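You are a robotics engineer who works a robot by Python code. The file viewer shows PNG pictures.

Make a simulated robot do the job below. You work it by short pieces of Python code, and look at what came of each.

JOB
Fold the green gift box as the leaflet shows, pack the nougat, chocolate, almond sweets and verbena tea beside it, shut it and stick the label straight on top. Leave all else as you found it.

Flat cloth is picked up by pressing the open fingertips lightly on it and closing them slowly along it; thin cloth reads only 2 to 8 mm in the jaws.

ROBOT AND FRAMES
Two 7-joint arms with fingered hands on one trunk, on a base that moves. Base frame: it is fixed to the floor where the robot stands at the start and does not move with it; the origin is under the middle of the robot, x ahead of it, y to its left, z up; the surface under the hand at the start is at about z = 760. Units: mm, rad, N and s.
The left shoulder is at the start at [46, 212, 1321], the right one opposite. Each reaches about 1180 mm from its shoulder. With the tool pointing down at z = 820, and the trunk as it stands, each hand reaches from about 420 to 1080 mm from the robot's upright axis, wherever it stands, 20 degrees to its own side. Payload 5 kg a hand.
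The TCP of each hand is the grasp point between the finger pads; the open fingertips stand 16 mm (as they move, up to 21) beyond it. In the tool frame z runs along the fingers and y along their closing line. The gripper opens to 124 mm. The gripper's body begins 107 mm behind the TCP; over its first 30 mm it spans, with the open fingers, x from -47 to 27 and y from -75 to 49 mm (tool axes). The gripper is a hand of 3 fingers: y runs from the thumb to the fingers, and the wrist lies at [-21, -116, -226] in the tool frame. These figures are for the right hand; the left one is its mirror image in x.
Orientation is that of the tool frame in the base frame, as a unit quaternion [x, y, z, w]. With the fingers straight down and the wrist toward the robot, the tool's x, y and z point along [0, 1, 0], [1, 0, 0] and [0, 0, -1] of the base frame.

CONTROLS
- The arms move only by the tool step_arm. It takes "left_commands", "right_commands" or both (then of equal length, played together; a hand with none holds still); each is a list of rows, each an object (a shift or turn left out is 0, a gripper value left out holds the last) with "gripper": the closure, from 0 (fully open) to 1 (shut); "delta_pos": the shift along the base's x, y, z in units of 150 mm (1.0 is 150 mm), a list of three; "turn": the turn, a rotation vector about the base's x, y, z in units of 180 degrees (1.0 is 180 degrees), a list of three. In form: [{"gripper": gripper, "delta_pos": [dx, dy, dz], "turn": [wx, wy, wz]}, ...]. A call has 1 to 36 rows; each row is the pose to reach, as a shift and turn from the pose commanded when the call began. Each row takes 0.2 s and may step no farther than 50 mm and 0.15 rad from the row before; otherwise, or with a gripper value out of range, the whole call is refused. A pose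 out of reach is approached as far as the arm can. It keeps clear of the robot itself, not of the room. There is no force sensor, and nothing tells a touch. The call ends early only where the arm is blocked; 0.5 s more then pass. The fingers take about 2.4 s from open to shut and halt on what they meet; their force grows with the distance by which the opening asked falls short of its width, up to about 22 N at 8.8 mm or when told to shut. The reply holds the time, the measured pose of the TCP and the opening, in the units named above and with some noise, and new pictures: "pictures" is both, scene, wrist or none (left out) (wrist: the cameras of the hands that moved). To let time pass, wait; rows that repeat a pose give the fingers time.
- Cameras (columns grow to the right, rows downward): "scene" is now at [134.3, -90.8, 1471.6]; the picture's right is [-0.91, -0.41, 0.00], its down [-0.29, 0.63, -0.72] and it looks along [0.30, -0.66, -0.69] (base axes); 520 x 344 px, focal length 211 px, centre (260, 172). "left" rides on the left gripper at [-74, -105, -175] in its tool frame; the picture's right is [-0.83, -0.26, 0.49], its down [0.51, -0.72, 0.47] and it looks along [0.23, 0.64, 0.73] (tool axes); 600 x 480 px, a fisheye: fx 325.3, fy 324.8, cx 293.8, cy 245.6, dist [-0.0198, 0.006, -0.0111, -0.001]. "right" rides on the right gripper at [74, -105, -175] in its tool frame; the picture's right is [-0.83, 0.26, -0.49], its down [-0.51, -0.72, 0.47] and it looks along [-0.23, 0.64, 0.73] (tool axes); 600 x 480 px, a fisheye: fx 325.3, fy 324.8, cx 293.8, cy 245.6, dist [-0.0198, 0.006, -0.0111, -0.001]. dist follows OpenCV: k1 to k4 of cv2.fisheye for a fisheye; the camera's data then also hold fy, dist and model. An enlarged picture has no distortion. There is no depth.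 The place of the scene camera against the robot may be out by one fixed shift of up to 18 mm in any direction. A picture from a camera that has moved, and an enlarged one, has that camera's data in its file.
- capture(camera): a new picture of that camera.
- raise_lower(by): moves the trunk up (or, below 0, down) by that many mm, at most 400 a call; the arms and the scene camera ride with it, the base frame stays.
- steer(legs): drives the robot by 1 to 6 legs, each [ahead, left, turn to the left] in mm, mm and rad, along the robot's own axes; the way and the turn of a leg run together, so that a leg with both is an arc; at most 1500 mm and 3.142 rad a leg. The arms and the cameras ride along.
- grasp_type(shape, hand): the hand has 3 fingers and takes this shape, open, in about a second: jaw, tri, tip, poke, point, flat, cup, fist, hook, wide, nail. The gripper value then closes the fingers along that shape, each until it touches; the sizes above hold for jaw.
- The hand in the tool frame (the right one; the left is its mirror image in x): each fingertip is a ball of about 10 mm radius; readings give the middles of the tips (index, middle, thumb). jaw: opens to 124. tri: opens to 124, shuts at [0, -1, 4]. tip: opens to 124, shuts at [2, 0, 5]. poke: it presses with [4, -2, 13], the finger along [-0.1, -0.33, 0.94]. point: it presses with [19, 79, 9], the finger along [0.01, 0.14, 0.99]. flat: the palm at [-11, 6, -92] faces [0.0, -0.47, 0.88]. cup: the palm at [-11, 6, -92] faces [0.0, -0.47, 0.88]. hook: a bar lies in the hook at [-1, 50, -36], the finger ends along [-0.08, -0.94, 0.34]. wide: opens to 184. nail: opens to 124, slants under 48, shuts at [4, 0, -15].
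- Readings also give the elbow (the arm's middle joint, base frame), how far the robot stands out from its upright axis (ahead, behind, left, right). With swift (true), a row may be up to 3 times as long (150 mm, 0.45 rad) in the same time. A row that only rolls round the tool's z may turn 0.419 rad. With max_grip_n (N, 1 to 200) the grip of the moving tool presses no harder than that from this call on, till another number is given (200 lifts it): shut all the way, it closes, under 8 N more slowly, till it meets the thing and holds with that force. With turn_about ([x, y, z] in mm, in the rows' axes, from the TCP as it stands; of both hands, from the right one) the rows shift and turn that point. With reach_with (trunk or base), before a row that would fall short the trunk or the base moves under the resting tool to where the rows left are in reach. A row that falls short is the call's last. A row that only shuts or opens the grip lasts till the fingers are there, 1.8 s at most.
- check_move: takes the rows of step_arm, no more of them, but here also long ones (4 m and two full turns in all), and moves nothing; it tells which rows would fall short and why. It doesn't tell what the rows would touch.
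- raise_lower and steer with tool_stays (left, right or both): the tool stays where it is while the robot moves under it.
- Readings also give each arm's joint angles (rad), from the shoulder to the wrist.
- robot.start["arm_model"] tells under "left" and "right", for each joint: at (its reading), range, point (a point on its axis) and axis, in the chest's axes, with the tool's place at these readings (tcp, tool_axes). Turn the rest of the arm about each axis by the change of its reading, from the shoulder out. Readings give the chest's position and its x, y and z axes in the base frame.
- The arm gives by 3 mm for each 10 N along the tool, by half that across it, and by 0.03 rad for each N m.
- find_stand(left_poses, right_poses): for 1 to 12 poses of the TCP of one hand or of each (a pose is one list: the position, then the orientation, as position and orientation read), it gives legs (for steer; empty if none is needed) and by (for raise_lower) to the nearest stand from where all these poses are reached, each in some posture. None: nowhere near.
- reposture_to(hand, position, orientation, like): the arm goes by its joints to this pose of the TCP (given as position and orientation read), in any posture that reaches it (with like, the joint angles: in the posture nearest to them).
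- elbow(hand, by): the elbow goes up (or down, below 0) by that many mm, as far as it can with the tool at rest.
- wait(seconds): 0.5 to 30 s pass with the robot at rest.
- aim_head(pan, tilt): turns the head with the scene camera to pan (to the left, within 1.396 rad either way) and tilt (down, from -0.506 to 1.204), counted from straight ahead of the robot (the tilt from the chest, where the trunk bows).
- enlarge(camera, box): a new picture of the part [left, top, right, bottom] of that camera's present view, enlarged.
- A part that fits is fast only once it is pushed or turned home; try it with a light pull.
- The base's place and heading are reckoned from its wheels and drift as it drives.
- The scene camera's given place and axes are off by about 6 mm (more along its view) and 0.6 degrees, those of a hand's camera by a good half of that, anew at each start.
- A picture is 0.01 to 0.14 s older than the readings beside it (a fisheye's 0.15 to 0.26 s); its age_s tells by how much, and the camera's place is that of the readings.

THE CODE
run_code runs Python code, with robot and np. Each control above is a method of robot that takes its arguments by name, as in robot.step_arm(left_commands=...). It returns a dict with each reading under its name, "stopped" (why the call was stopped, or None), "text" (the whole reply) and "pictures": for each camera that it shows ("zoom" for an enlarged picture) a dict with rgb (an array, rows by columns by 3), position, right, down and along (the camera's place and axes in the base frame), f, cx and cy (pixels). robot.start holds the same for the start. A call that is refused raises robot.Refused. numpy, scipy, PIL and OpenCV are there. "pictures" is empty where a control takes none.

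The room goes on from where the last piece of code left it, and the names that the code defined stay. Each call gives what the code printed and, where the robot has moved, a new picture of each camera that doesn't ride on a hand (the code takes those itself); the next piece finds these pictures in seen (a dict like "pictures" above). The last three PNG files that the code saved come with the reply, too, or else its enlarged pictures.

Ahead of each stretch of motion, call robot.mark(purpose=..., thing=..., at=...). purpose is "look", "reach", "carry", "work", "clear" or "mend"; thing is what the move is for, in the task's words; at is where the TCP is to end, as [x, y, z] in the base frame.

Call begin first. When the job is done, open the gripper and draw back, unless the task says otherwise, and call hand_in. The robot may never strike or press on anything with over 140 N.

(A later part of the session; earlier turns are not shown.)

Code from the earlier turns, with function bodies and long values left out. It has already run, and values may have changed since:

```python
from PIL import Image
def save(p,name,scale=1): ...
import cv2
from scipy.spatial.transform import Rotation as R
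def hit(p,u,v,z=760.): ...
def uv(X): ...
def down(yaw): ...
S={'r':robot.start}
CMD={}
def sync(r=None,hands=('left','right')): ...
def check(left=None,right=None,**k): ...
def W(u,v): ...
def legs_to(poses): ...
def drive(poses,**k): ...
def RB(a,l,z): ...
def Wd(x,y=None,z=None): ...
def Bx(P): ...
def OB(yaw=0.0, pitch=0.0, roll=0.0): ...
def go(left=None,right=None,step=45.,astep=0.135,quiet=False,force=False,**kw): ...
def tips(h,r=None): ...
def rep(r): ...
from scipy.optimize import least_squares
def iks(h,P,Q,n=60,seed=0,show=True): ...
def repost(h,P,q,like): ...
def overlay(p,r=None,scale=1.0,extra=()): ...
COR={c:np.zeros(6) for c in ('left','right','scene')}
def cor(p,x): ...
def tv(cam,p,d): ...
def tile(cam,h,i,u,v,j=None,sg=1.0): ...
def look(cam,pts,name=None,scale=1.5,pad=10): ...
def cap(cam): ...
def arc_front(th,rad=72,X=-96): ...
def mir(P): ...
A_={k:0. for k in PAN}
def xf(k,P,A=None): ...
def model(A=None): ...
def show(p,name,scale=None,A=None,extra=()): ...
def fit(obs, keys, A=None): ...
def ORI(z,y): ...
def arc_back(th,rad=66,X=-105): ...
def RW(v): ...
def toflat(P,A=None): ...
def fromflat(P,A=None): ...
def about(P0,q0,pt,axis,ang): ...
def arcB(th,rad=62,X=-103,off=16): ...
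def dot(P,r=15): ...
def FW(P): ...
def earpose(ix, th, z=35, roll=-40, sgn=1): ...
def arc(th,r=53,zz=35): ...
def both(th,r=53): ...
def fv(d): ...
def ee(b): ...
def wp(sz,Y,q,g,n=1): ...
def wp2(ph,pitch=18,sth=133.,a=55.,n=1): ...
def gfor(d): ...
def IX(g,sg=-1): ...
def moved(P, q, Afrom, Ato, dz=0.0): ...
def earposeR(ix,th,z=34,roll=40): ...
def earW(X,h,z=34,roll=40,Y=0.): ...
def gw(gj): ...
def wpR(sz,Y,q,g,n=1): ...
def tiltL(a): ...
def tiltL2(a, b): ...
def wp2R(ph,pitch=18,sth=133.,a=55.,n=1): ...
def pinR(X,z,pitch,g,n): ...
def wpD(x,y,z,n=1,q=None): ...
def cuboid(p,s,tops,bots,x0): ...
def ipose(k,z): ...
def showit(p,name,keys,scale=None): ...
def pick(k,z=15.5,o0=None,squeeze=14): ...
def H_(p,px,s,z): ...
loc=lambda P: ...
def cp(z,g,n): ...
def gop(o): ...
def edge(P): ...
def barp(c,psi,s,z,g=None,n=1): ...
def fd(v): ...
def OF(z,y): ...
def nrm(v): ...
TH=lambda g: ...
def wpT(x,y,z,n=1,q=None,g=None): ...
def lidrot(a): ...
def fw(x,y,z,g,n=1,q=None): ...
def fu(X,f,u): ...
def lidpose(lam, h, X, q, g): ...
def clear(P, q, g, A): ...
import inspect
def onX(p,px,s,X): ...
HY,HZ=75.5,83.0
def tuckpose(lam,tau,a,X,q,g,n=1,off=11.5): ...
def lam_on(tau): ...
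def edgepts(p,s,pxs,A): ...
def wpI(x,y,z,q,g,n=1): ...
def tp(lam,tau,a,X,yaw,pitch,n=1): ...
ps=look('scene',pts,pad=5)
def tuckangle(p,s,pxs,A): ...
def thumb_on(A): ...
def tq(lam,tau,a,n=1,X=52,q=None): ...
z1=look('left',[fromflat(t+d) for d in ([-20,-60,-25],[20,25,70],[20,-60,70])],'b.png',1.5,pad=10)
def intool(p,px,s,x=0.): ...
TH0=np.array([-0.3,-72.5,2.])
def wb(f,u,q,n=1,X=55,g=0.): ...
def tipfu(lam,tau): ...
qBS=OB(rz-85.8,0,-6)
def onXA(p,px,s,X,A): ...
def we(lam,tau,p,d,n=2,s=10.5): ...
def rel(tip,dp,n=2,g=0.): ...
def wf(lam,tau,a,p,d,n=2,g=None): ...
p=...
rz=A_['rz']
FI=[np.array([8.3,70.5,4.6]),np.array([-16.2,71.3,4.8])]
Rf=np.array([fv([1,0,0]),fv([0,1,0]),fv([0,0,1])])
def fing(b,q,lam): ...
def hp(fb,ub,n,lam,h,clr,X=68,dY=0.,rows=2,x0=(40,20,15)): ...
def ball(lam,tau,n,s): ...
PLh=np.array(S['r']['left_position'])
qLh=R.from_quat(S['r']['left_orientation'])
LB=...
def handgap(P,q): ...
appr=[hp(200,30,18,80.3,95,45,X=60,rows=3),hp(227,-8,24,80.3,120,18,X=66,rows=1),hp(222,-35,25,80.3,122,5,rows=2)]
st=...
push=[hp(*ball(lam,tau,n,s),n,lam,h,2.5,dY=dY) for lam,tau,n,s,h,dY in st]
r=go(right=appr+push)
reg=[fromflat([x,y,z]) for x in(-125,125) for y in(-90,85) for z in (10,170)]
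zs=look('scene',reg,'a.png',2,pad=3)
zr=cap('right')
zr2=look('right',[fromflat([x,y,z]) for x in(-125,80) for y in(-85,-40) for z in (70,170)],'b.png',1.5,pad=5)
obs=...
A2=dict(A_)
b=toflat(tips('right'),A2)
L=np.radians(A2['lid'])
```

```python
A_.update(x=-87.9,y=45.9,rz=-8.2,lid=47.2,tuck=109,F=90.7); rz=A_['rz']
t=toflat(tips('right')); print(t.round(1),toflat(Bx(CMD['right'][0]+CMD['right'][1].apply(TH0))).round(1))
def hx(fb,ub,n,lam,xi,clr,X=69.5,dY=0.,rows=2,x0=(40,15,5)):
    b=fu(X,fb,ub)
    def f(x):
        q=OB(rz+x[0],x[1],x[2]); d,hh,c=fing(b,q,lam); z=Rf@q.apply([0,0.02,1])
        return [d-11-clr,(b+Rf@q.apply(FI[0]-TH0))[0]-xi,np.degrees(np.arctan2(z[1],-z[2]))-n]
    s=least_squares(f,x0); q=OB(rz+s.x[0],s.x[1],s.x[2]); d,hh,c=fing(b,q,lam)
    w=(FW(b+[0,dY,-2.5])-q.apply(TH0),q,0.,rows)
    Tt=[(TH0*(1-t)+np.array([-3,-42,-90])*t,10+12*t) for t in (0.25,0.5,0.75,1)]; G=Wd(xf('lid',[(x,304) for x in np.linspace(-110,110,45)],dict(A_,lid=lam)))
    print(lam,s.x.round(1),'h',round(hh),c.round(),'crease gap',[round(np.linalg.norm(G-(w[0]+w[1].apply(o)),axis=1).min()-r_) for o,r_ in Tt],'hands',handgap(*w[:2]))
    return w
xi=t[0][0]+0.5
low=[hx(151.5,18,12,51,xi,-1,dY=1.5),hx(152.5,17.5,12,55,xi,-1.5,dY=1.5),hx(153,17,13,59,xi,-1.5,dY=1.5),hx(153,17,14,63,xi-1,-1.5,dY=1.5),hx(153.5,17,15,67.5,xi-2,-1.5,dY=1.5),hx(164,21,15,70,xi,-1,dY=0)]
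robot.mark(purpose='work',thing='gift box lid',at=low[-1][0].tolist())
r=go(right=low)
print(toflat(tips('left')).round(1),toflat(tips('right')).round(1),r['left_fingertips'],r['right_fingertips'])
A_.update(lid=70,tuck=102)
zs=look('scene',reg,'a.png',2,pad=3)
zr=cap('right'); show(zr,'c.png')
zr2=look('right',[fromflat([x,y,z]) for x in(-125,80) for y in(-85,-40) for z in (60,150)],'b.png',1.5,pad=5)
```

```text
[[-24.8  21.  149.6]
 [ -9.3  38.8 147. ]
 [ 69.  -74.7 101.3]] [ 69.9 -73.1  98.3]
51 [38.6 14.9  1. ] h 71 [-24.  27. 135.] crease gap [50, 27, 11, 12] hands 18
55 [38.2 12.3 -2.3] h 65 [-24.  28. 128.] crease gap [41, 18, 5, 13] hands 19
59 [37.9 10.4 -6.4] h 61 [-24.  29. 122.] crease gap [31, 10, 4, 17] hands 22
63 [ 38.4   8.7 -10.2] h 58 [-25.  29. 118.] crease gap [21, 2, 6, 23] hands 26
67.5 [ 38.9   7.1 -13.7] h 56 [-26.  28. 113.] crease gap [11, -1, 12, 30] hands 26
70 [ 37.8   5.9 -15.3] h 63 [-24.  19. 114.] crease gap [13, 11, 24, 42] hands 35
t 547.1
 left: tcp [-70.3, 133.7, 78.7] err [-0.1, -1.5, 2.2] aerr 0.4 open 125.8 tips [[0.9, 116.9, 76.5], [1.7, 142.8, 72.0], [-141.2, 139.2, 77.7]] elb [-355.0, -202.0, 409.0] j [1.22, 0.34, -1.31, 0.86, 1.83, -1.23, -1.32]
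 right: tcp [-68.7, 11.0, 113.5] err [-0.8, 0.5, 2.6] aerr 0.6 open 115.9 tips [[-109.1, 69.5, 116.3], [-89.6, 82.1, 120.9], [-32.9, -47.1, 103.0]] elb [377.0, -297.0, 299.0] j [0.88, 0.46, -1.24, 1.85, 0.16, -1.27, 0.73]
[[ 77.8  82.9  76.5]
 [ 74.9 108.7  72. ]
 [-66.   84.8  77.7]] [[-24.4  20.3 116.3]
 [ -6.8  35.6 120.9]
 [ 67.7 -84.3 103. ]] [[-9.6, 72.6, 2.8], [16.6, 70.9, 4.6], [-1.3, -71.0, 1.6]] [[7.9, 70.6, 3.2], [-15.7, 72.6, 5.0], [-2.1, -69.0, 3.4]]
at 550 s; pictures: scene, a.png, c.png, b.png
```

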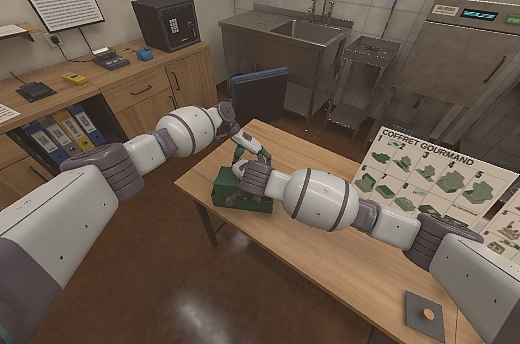

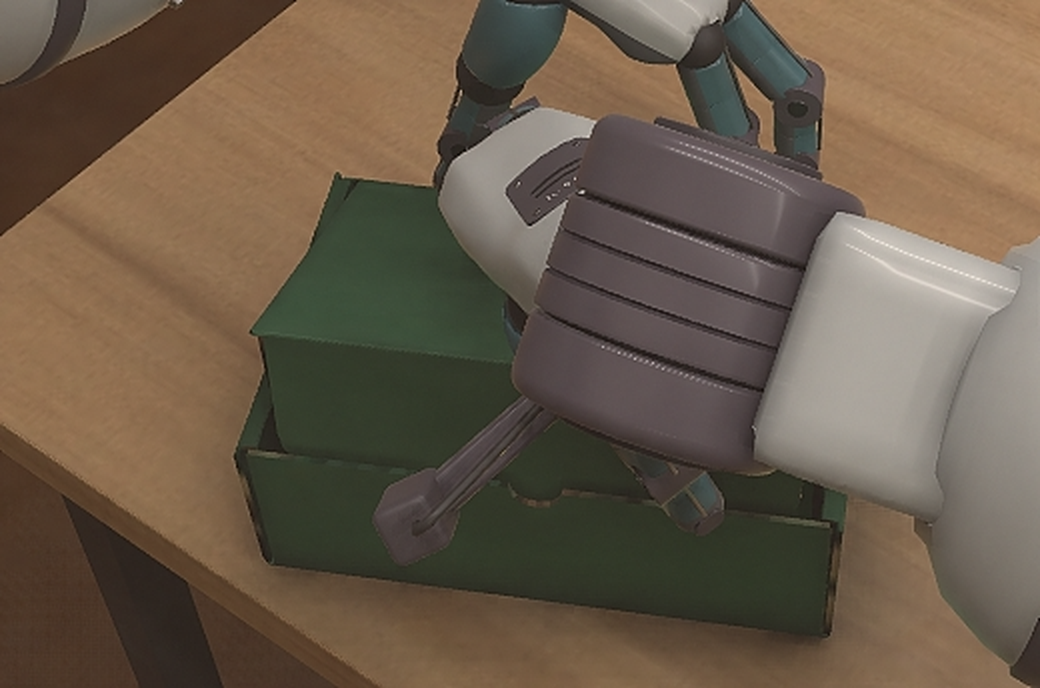

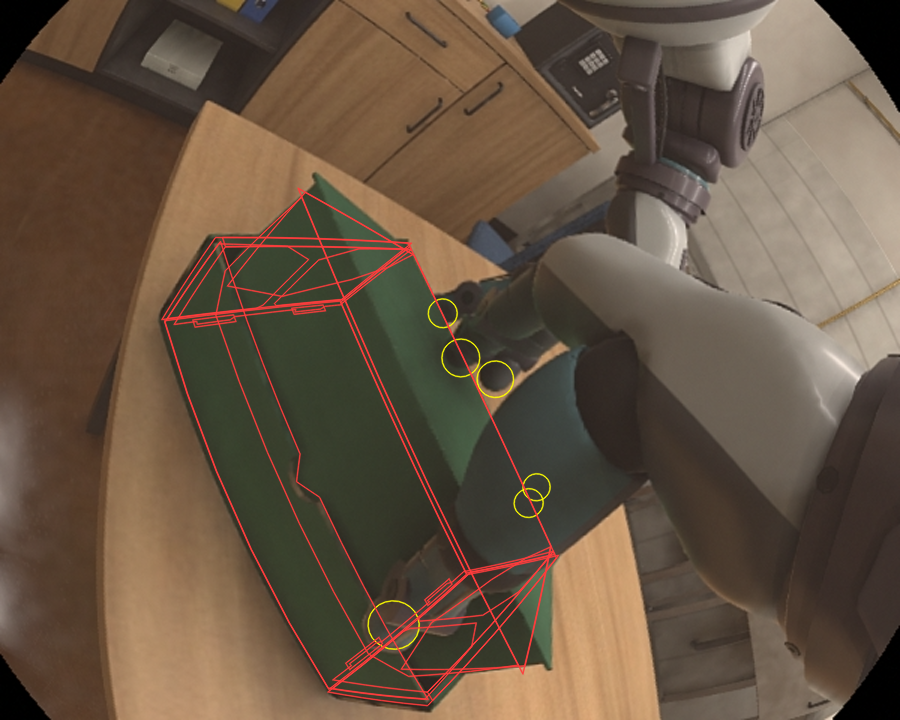

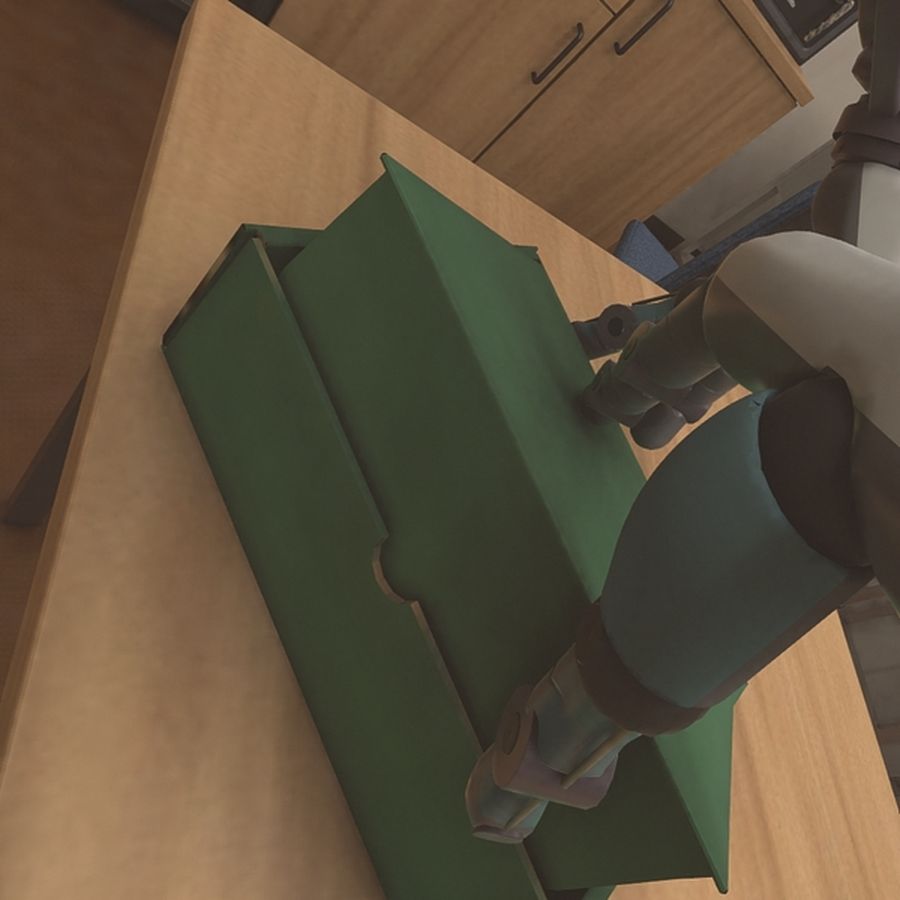

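```python
A_.update(x=-88.2,y=43.9,rz=-8.3,lid=68.2,tuck=103,F=90); rz=A_['rz']
qP=CMD['right'][1]; ti=toflat(tips('right'))[0]; print(ti.round(1))
def onlid(lam,h,clr,X=-20,n=1,q=None):
    q=q or qP; L=np.radians(lam); d=10.7+clr
    return (FW(fu(X,h*np.sin(L)-d*np.cos(L),h*np.cos(L)+d*np.sin(L))-[0,0,2.5])-q.apply(FI[0]),q,0.,n)
Rr=[onlid(68.2,66,4.5,ti[0]),onlid(68.2,128,4.5,-15,2),onlid(72,128,0,-15,1),onlid(78,128,0,-15,1),onlid(84,128,0,-15,1),onlid(88,128,0,-15,1),onlid(90.3,128,-2.5,-15,3)]
Ll=[fw(-2,100,80,0.33,1,qBS),fw(-20,110,135,0.33,2,qBS),fw(-70,110,170,0.33,1,OB(rz-80,3,-4)),fw(-140,90,195,0.33,1,OB(rz-68,6,-2)),fw(-210,50,215,0.33,1,OB(rz-52,10,0)),fw(-260,0,230,0.33,1,OB(rz-38,14,0)),fw(-290,-50,240,0.33,2,OB(rz-25,18,0))]
robot.mark(purpose='work',thing='gift box lid',at=Rr[-1][0].tolist())
r=go(left=Ll,right=Rr)
print(toflat(tips('right')).round(1),r['right_fingertips'])
A_.update(lid=90,tuck=89)
reg=[fromflat([x,y,z]) for x in(-125,125) for y in(-85,85) for z in (0,95)]
zs=look('scene',reg,'a.png',2,pad=3)
zl=look('left',reg,'b.png',1.5,pad=5)
zr2=look('right',[fromflat([x,y,z]) for x in(-125,125) for y in(-85,-40) for z in (60,95)],'c.png',1.5,pad=5)
```

```text
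[-24.4  22.3 116.3]
t 554.5
 left: tcp [-382.5, 35.7, 245.3] err [0.4, 0.2, 2.4] aerr 0.4 open 117.1 tips [[-337.9, 86.7, 260.6], [-358.4, 102.4, 262.4], [-420.3, -20.8, 221.9]] elb [-683.0, -489.0, 533.0] j [1.02, 1.32, -1.19, 1.86, 1.44, -0.4, -0.14]
 right: tcp [-72.3, -63.7, 89.9] err [-2.5, 0.5, 2.6] aerr 0.3 open 120.5 tips [[-108.7, -12.1, 88.1], [-93.6, 7.4, 96.6], [-37.0, -125.2, 80.3]] elb [390.0, -330.0, 282.0] j [0.8, 0.49, -1.3, 1.98, 0.06, -1.34, 0.8]
[[ -12.2  -58.4   88.1]
 [  -0.   -36.9   96.6]
 [  75.1 -160.    80.3]] [[8.2, 62.3, 6.3], [-15.7, 72.6, 5.0], [0.1, -71.6, 2.3]]
at 558 s; pictures: scene, a.png, b.png, c.png
```

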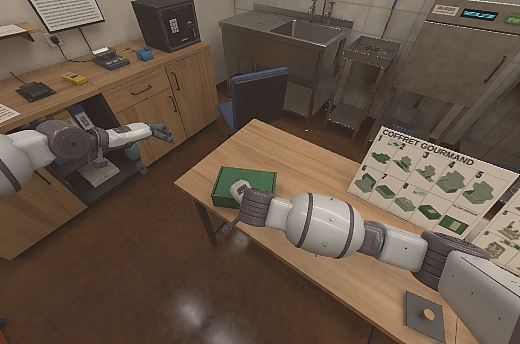

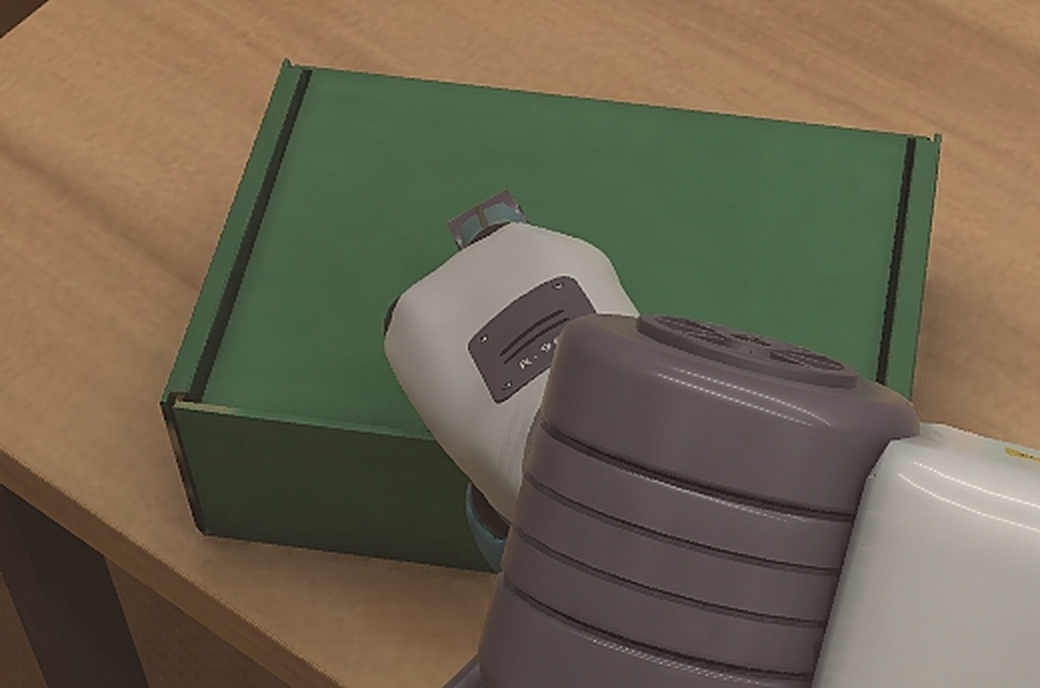

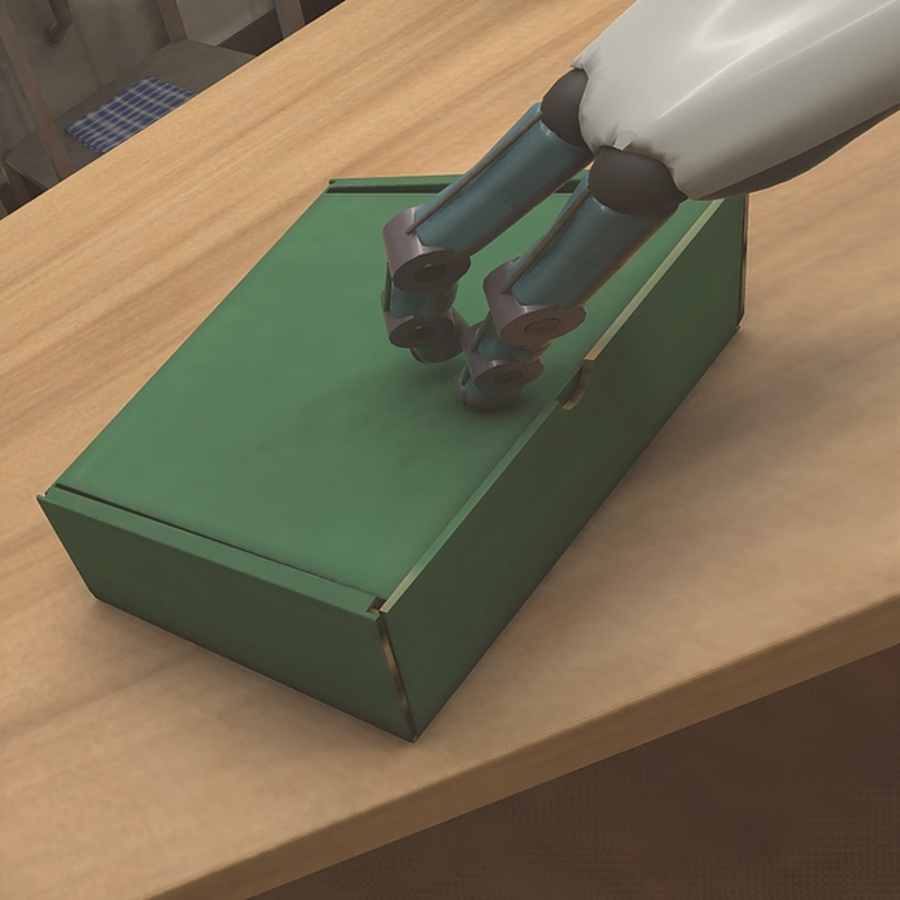

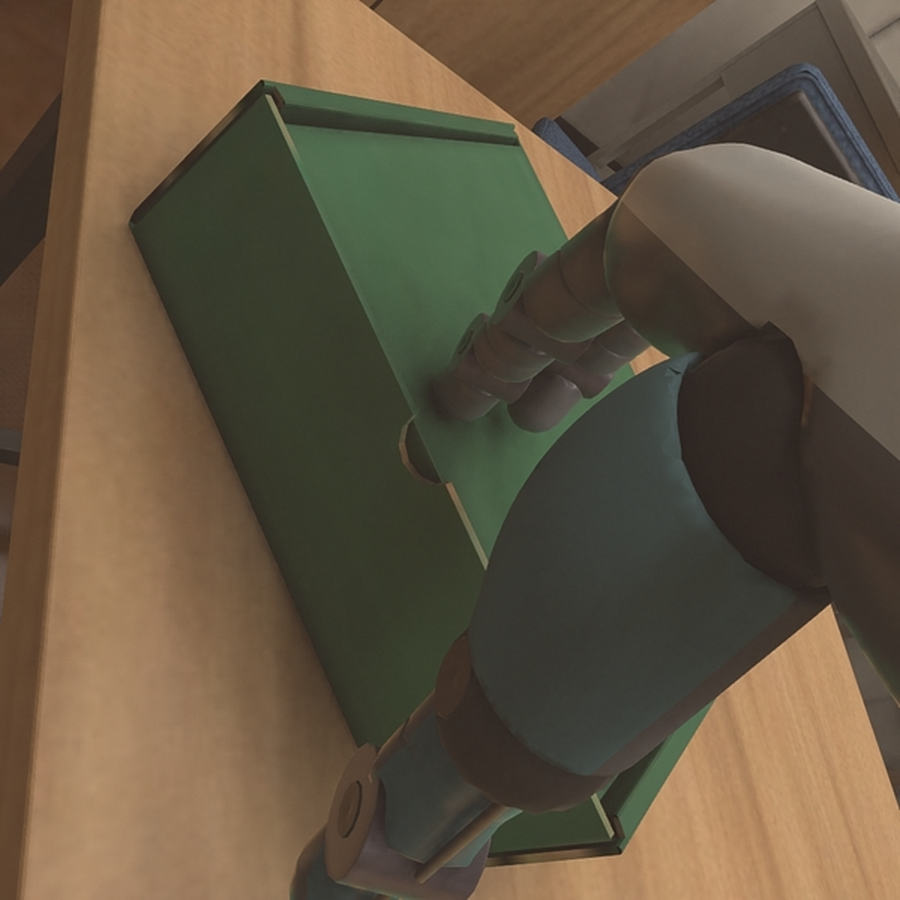

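```python
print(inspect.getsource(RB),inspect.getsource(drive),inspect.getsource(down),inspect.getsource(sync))
hd=-2.884
print(S['r']['text'][:900])
qRt=down(hd+np.radians(20))*R.from_rotvec([-np.radians(30),0,0]); qLt=down(hd-np.radians(20))*R.from_rotvec([-np.radians(30),0,0])
Rr=[(CMD['right'][0]+[0,0,45],None,0.,2),(RB(500,-230,1150),qRt,0.3)]
Ll=[None,(RB(480,300,1150),qLt,0.5)]
robot.mark(purpose='clear',thing='gift box lid',at=Rr[-1][0].tolist())
r=go(left=Ll,right=Rr)
zs=look('scene',reg,'a.png',2,pad=3)
p=robot.enlarge(camera='scene',box=[345,120,520,250])['pictures']['zoom']; save(p,'b.png',2)
```

```text
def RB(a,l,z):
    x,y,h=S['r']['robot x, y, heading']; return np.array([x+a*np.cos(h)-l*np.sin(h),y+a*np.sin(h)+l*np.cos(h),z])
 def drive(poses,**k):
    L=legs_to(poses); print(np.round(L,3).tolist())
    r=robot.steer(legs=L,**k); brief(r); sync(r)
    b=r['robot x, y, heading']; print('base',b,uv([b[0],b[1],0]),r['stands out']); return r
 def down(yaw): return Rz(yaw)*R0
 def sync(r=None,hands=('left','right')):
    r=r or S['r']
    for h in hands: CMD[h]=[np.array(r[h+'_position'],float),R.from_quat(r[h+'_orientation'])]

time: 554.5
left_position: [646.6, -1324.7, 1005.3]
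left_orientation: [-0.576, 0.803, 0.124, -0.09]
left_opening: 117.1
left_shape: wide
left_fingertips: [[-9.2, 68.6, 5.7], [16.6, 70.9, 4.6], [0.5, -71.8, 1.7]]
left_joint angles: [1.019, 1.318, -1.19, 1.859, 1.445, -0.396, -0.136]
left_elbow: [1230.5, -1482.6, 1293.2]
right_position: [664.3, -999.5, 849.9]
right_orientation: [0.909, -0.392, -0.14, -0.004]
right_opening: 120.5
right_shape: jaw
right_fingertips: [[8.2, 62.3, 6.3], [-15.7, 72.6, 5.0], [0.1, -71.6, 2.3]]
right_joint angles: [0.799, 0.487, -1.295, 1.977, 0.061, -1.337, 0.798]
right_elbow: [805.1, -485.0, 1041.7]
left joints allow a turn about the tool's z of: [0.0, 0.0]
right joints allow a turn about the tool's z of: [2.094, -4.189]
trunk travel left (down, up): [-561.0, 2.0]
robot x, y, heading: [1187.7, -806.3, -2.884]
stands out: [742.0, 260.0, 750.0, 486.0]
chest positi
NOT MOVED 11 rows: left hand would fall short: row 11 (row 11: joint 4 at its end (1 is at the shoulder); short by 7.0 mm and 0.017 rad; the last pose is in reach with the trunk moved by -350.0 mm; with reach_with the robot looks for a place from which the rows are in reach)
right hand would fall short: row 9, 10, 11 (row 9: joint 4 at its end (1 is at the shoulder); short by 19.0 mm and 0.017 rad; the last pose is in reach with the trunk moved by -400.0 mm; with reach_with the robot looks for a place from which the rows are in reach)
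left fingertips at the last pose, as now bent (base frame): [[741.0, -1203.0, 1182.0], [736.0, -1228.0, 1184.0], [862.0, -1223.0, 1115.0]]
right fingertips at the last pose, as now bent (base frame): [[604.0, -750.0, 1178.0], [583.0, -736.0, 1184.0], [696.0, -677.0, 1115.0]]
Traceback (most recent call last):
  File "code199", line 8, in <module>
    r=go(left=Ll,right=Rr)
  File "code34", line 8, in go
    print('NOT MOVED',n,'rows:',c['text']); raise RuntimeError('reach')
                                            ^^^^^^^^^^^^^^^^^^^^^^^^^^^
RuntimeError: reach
at 559 s; pictures: scene
```

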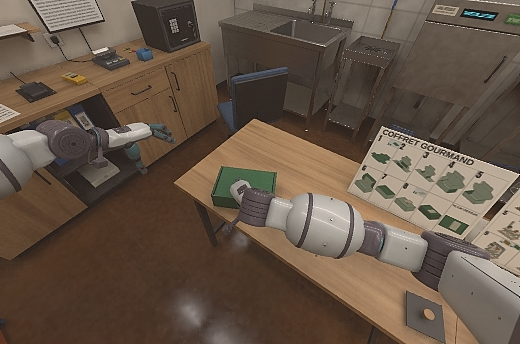

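```python
Rr=[(CMD['right'][0]+[0,0,45],None,0.,2),(RB(610,-260,1125),qRt,0.3)]
Ll=[None,(RB(570,330,1110),qLt,0.5)]
robot.mark(purpose='clear',thing='gift box lid',at=Rr[-1][0].tolist())
r=go(left=Ll,right=Rr)
zs=look('scene',reg,'a.png',2,pad=3)
p=robot.enlarge(camera='scene',box=[345,120,520,250])['pictures']['zoom']; save(p,'b.png',2)
```

```text
t 563.1
 left: tcp [-347.5, -51.8, 353.7] err [1.4, -2.3, 3.7] aerr 0.3 open 90.6 tips [[-322.2, -7.3, 377.6], [-344.9, 1.7, 377.9], [-364.1, -96.9, 322.0]] elb [-701.0, -581.0, 603.0] j [0.76, 1.57, -0.96, 2.29, 0.24, -0.41, 1.23]
 right: tcp [241.3, -9.0, 368.2] err [0.2, -0.6, 3.2] aerr 0.4 open 89.6 tips [[217.4, 32.5, 389.6], [239.6, 42.2, 390.2], [256.2, -51.6, 337.7]] elb [654.0, -505.0, 519.0] j [0.77, 1.34, -0.84, 2.29, 0.42, -0.65, 1.01]
at 563 s; pictures: scene, a.png, b.png
```

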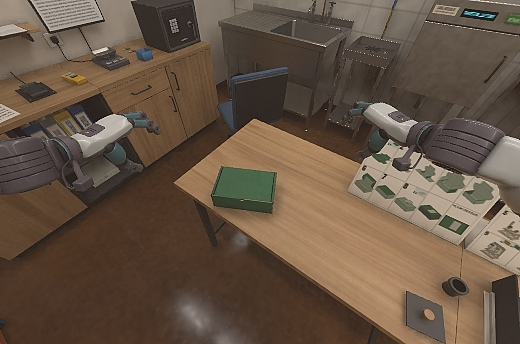

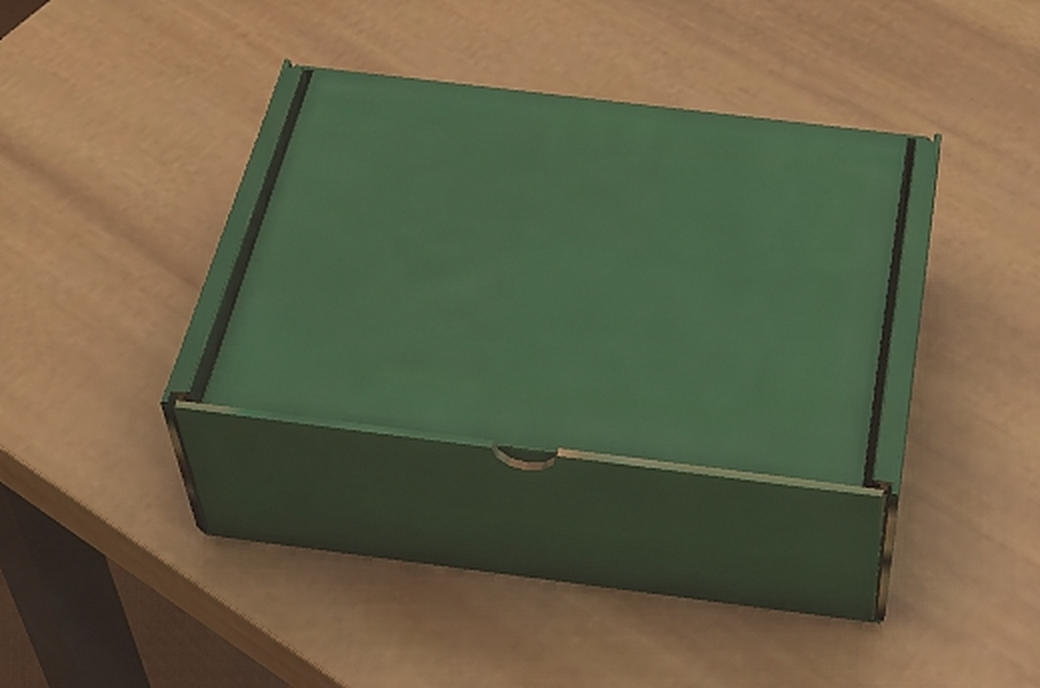

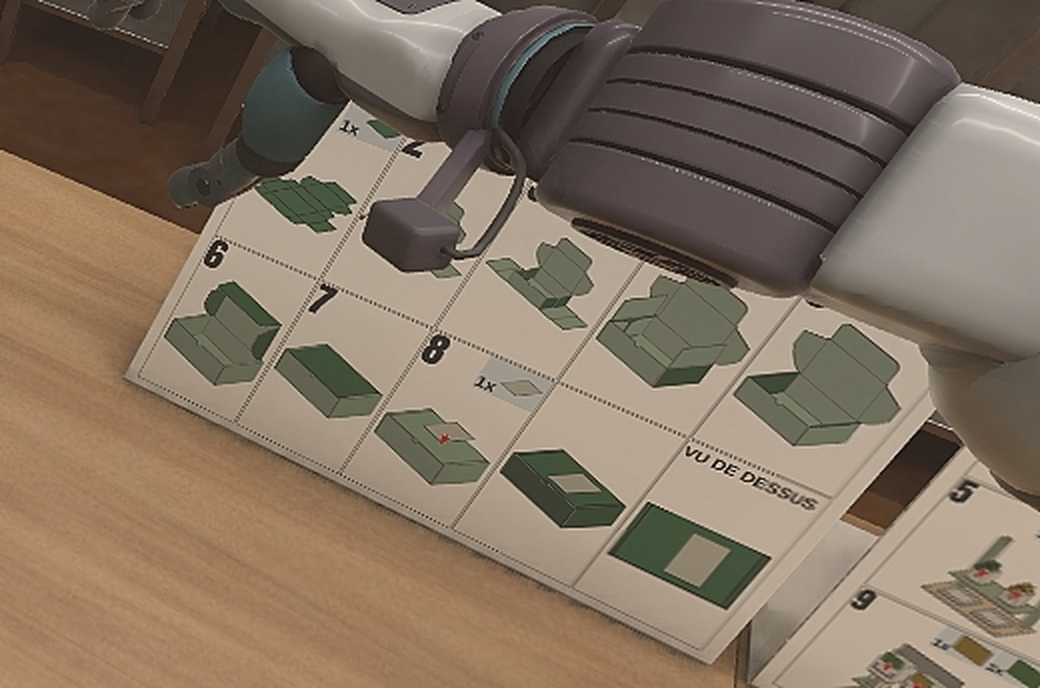

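```python
p1=robot.enlarge(camera='scene',box=[440,200,484,236])['pictures']['zoom']; save(p1,'a.png',2)
p2=robot.enlarge(camera='scene',box=[400,182,456,224])['pictures']['zoom']; save(p2,'b.png',2)
pr=cap('right'); save(pr,'c.png',1.5)
```

```text
at 563 s; pictures: a.png, b.png, c.png
```

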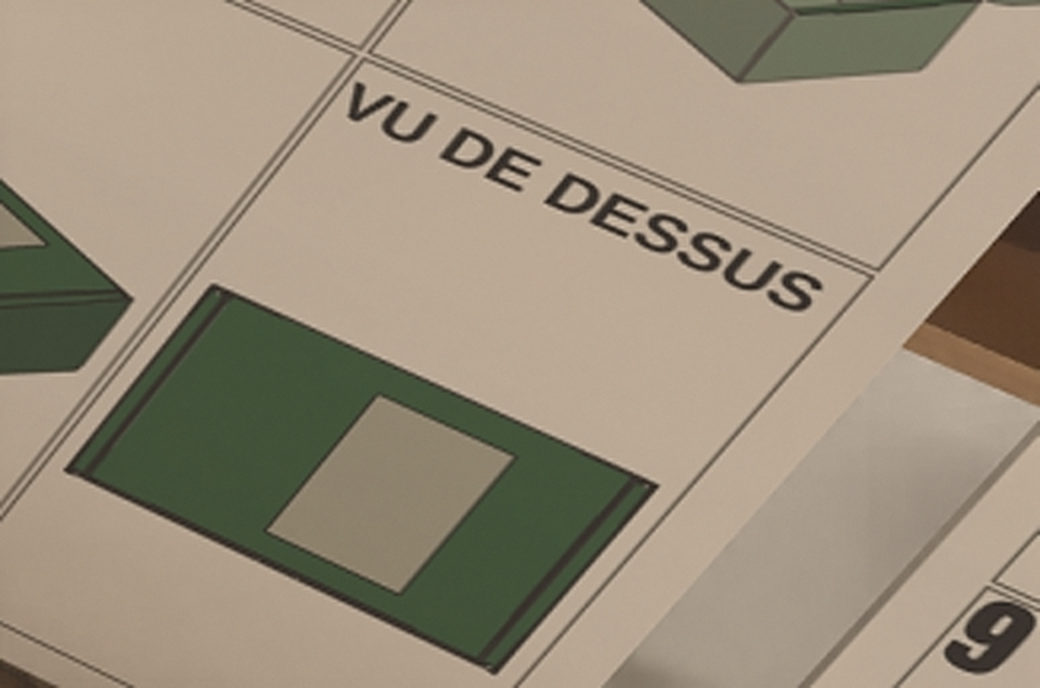

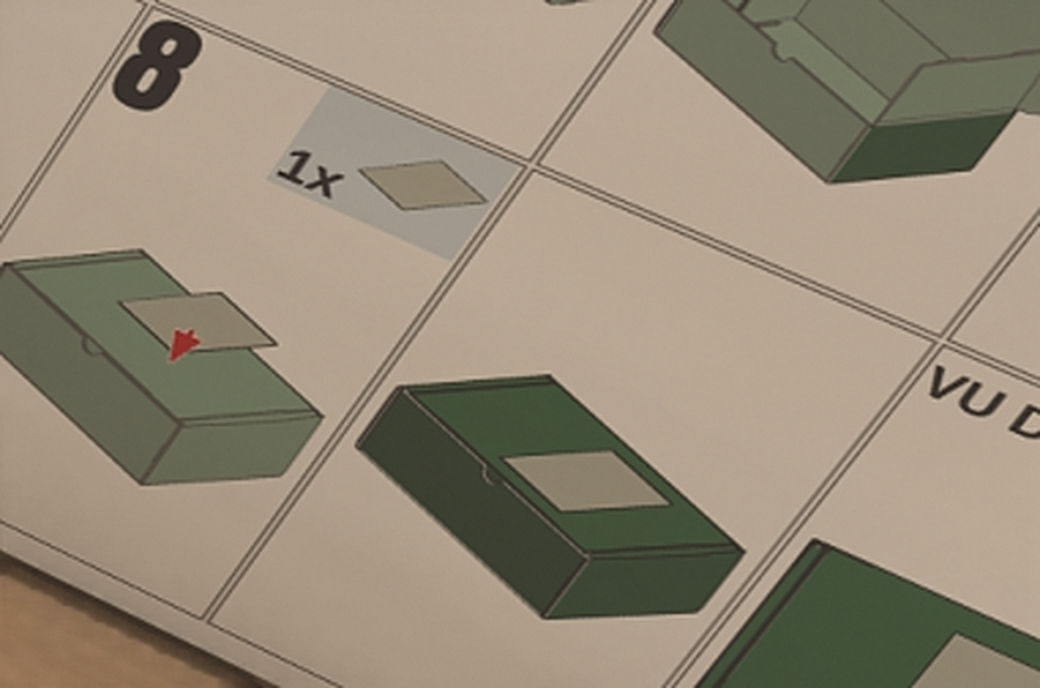

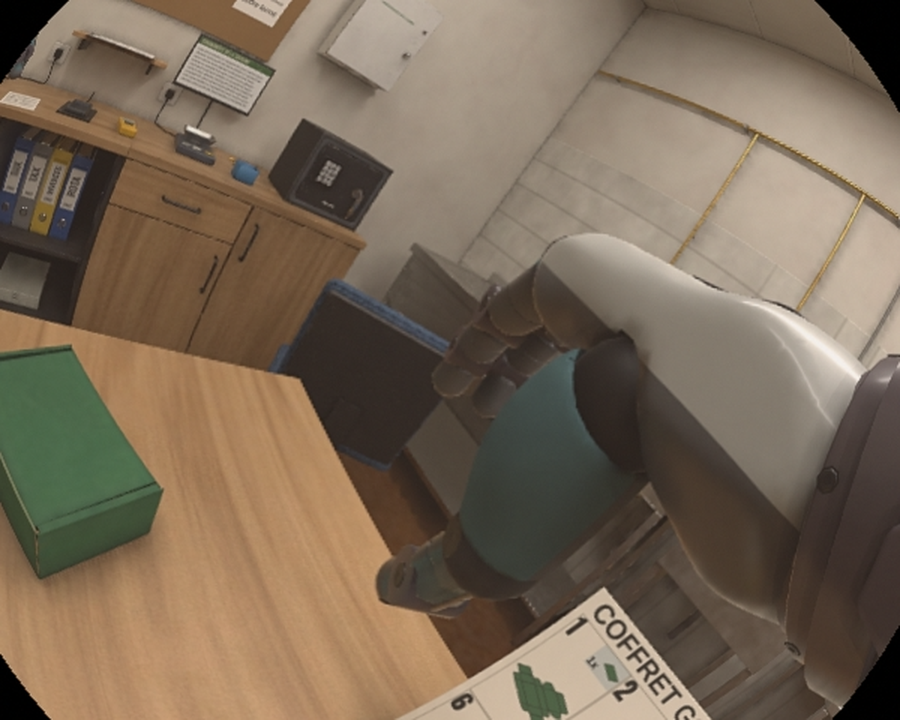

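```python
Hh=cv2.getPerspectiveTransform(np.float32([(213,284),(658,485),(496,673),(66,469)]),np.float32([(-120,77),(120,77),(120,-77),(-120,-77)]))
print(cv2.perspectiveTransform(np.float32([[(379,394),(515,457),(400,595),(266,530)]]),Hh).round(1))
Hh=cv2.getPerspectiveTransform(np.float32([(550,375),(745,550),(588,558),(399,387)]),np.float32([(-120,77),(120,77),(120,-77),(-120,-77)]))
print(cv2.perspectiveTransform(np.float32([[(611,451),(671,504),(561,512),(501,458)]]),Hh).round(1))
obs=[(zs,2,(285,60),'SL',(-201,77,-1)),(zs,2,(162,403),'SL',(-201,-77,-1)),(zs,2,(941,135),'SR',(201,77,-1)),(zs,2,(899,495),'SR',(201,-77,-1)),(zs,2,(203,534),'base',(-119,-77,-1)),(zs,2,(883,622),'base',(119,-77,-1))]
A2=dict(A_); fit(obs,['x','y','rz'],A2); A_.update(A2); A_['lid']=91.5
HOME=list(S['r']['robot x, y, heading'])
robot.mark(purpose='look',thing='label',at=CMD['right'][0].tolist())
r=robot.aim_head(pan=-1.35,tilt=0.62); S['r']=r; ph=r['pictures']['scene']; save(ph,'a.png',2)
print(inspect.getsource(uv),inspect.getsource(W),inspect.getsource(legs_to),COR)
```

```text
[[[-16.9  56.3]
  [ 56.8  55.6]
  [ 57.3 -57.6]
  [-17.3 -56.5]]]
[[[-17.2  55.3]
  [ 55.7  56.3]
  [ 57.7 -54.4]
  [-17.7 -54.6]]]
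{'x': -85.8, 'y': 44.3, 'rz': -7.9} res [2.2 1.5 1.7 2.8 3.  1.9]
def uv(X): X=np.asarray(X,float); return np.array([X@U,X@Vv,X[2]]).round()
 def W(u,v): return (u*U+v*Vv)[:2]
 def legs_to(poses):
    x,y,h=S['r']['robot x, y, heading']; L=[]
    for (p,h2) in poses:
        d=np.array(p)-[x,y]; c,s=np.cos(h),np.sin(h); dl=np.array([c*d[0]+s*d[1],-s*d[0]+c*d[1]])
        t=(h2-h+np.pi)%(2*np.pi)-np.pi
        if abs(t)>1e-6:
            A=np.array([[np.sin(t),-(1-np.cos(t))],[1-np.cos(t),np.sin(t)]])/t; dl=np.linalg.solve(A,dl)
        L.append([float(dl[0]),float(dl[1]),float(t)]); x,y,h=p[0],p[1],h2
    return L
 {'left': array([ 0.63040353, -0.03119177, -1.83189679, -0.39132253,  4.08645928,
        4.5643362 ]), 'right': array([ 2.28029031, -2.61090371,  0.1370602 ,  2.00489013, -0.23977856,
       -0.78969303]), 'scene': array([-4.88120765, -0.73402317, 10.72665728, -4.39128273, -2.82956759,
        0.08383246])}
at 565 s; pictures: scene, a.png
```

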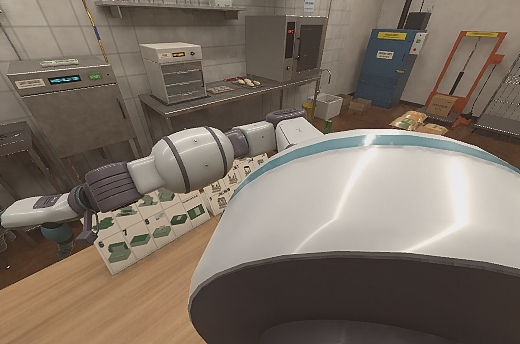

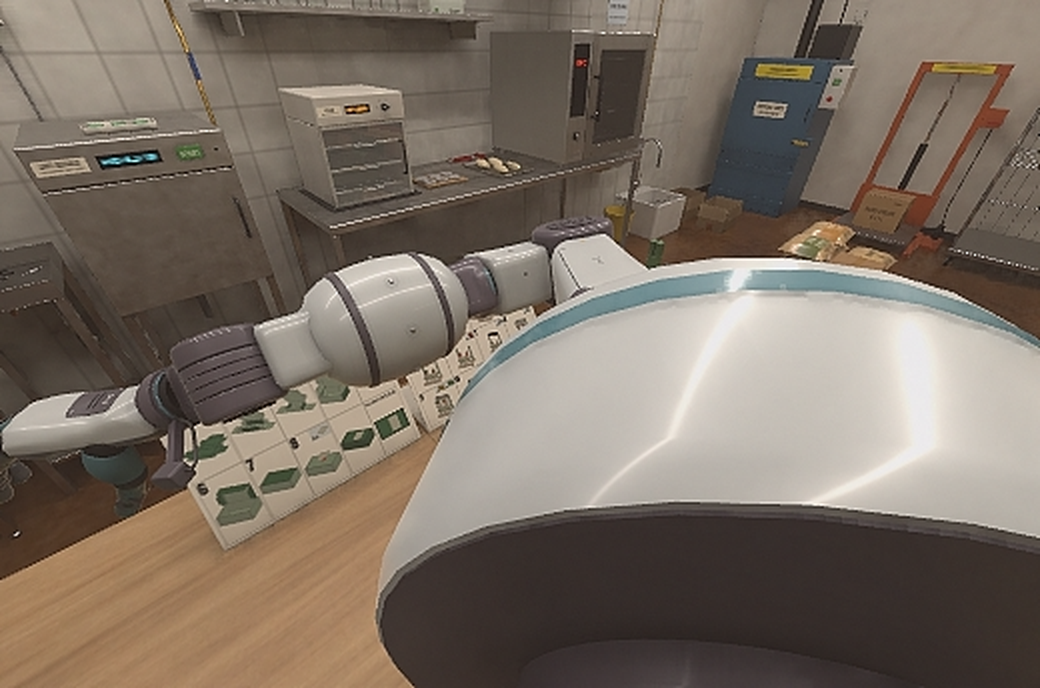

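```python
nb=(Wd([.575,.818,0])-Wd([0,0,0])); nb/=np.linalg.norm(nb); tb=np.array([nb[1],-nb[0],0]); E0=Wd([0,-185,0])
def bn(P): d=np.array(P,float)-E0; return np.array([d@tb,d@nb,P[2]]).round(1)   # along the bench to the right, into the bench, height
def BN(a,b,z): P=E0+a*tb+b*nb; P[2]=z; return P
hb=np.arctan2(nb[1],nb[0]); print('bench normal heading',hb)
x,y,h=S['r']['robot x, y, heading']; print('robot',bn([x,y,0]))
print('sign',[bn(hit(z1,(px[0]+.5)/1.5-.5,(px[1]+.5)/1.5-.5,0)) for px in ((203,528),(243,535))],'wall corner',bn(hit(z1,615/1.5,403/1.5,0)))
print('black lid',bn(hit(z1,30/1.5,612/1.5,765)),bn(hit(z1,118/1.5,563/1.5,765)))
p0=zs
print('box',bn(FW([0,0,0])),'leaflet',bn(Wd([358,68,0])))
ps0=seen['scene']
for nm,px in dict(corner=(175,183),back=(254,119)).items():
    pass
print(S['r']['stands out'])
print('left end', bn(H_(ps,(120,395),2,1)))
```

```text
bench normal heading 2.7845910199420945
robot [ 235.  -365.2    0. ]
sign [array([2809.3, -503.6,    0. ]), array([2579.6, -593.2,    0. ])] wall corner [ 2404.5 -1434.5     0. ]
black lid [441.6 135.9 765. ] [470.   44.3 765. ]
box [-202.   138.2  760. ] leaflet [147.4 412.9 760. ]
[679.0, 260.0, 771.0, 759.0]
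left end [5.2840e+02 1.4588e+03 1.0000e+00]
at 565 s; pictures: none, as the robot has not moved
```

```python
robot.mark(purpose='reach',thing='label',at=BN(1300,395,830).tolist())
r=robot.aim_head(pan=0.,tilt=0.75); S['r']=r
r=drive([(BN(620,-480,0)[:2],hb),(BN(1250,-480,0)[:2],hb)]); S['r']=r
ph=cap('scene'); save(ph,'a.png',2)
```

```text
[[-229.447, -337.548, -0.615], [0.0, -630.0, 0.0]]
t=576.0 stopped=None
 left: [1009.3, 25.6, 1114.3] q[-0.4, 0.88, 0.235, -0.108] open 90.6 elbow [1375.6, -499.3, 1360.9] j [0.764, 1.566, -0.96, 2.293, 0.241, -0.408, 1.23]
 right: [1180.7, 591.5, 1128.2] q[-0.676, 0.69, 0.183, -0.181] open 89.7 elbow [1794.2, 797.5, 1282.1] j [0.768, 1.335, -0.838, 2.292, 0.417, -0.654, 1.009]
base [1659.1, 135.9, 2.778] [1487.  749.    0.] [679.0, 260.0, 770.0, 760.0]
at 576 s; pictures: scene, a.png
```

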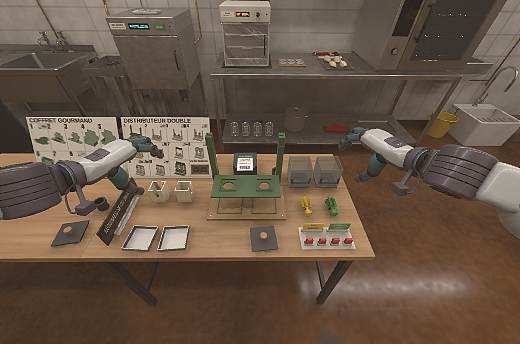

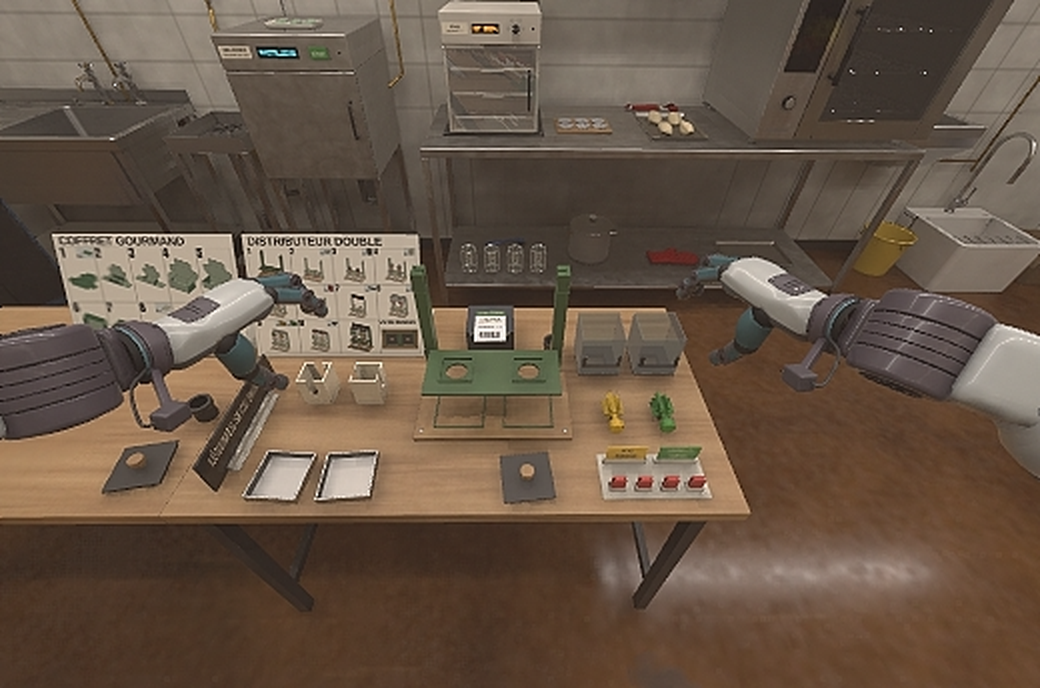

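```python
pA=cor(robot.enlarge(camera='scene',box=[190,122,305,226])['pictures']['zoom'],COR['scene']); save(pA,'a.png',2)
pB=cor(robot.enlarge(camera='scene',box=[222,146,268,180])['pictures']['zoom'],COR['scene']); save(pB,'b.png',2)
pl=cap('left'); pr=cap('right'); Image.fromarray(np.hstack([pl['rgb'],pr['rgb']])).save('c.png')
```

```text
at 576 s; pictures: a.png, b.png, c.png
```

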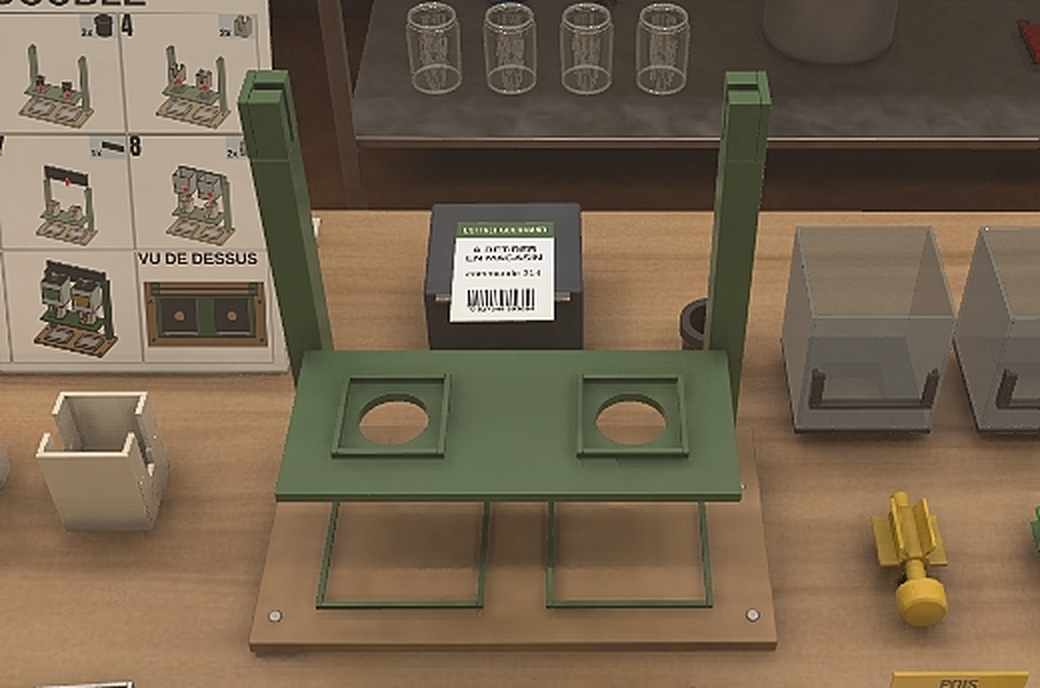

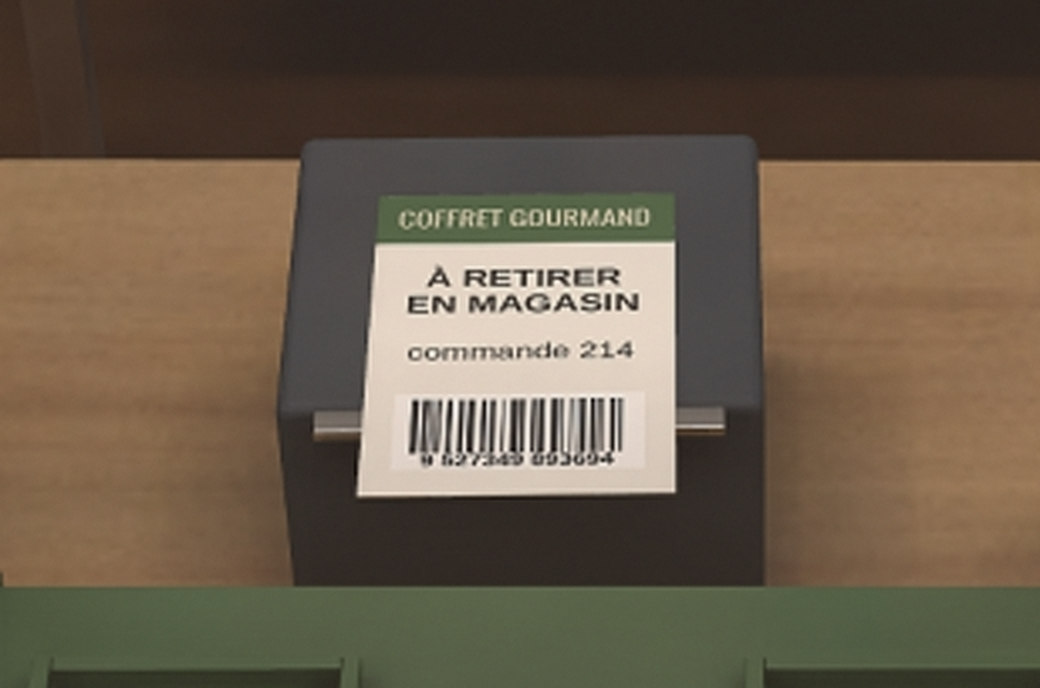

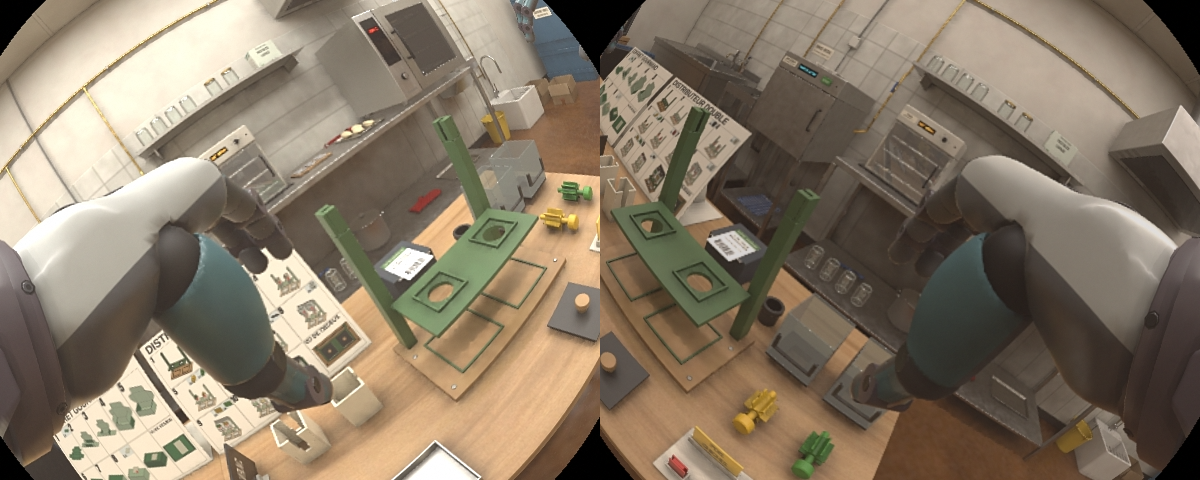

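```python
def zc(cam,box): return cor(robot.enlarge(camera=cam,box=box)['pictures']['zoom'],COR[cam])
lB=zc('left',[370,225,445,300]); rB=zc('right',[98,208,178,288])
save(lB,'a.png',1.5); save(rB,'b.png',1.5)
lA=zc('left',[300,105,570,400]); rA=zc('right',[0,95,260,400])
Image.fromarray(np.hstack([lA['rgb'],rA['rgb']])).resize((1500,750)).save('c.png')
```

```text
at 576 s; pictures: a.png, b.png, c.png
```

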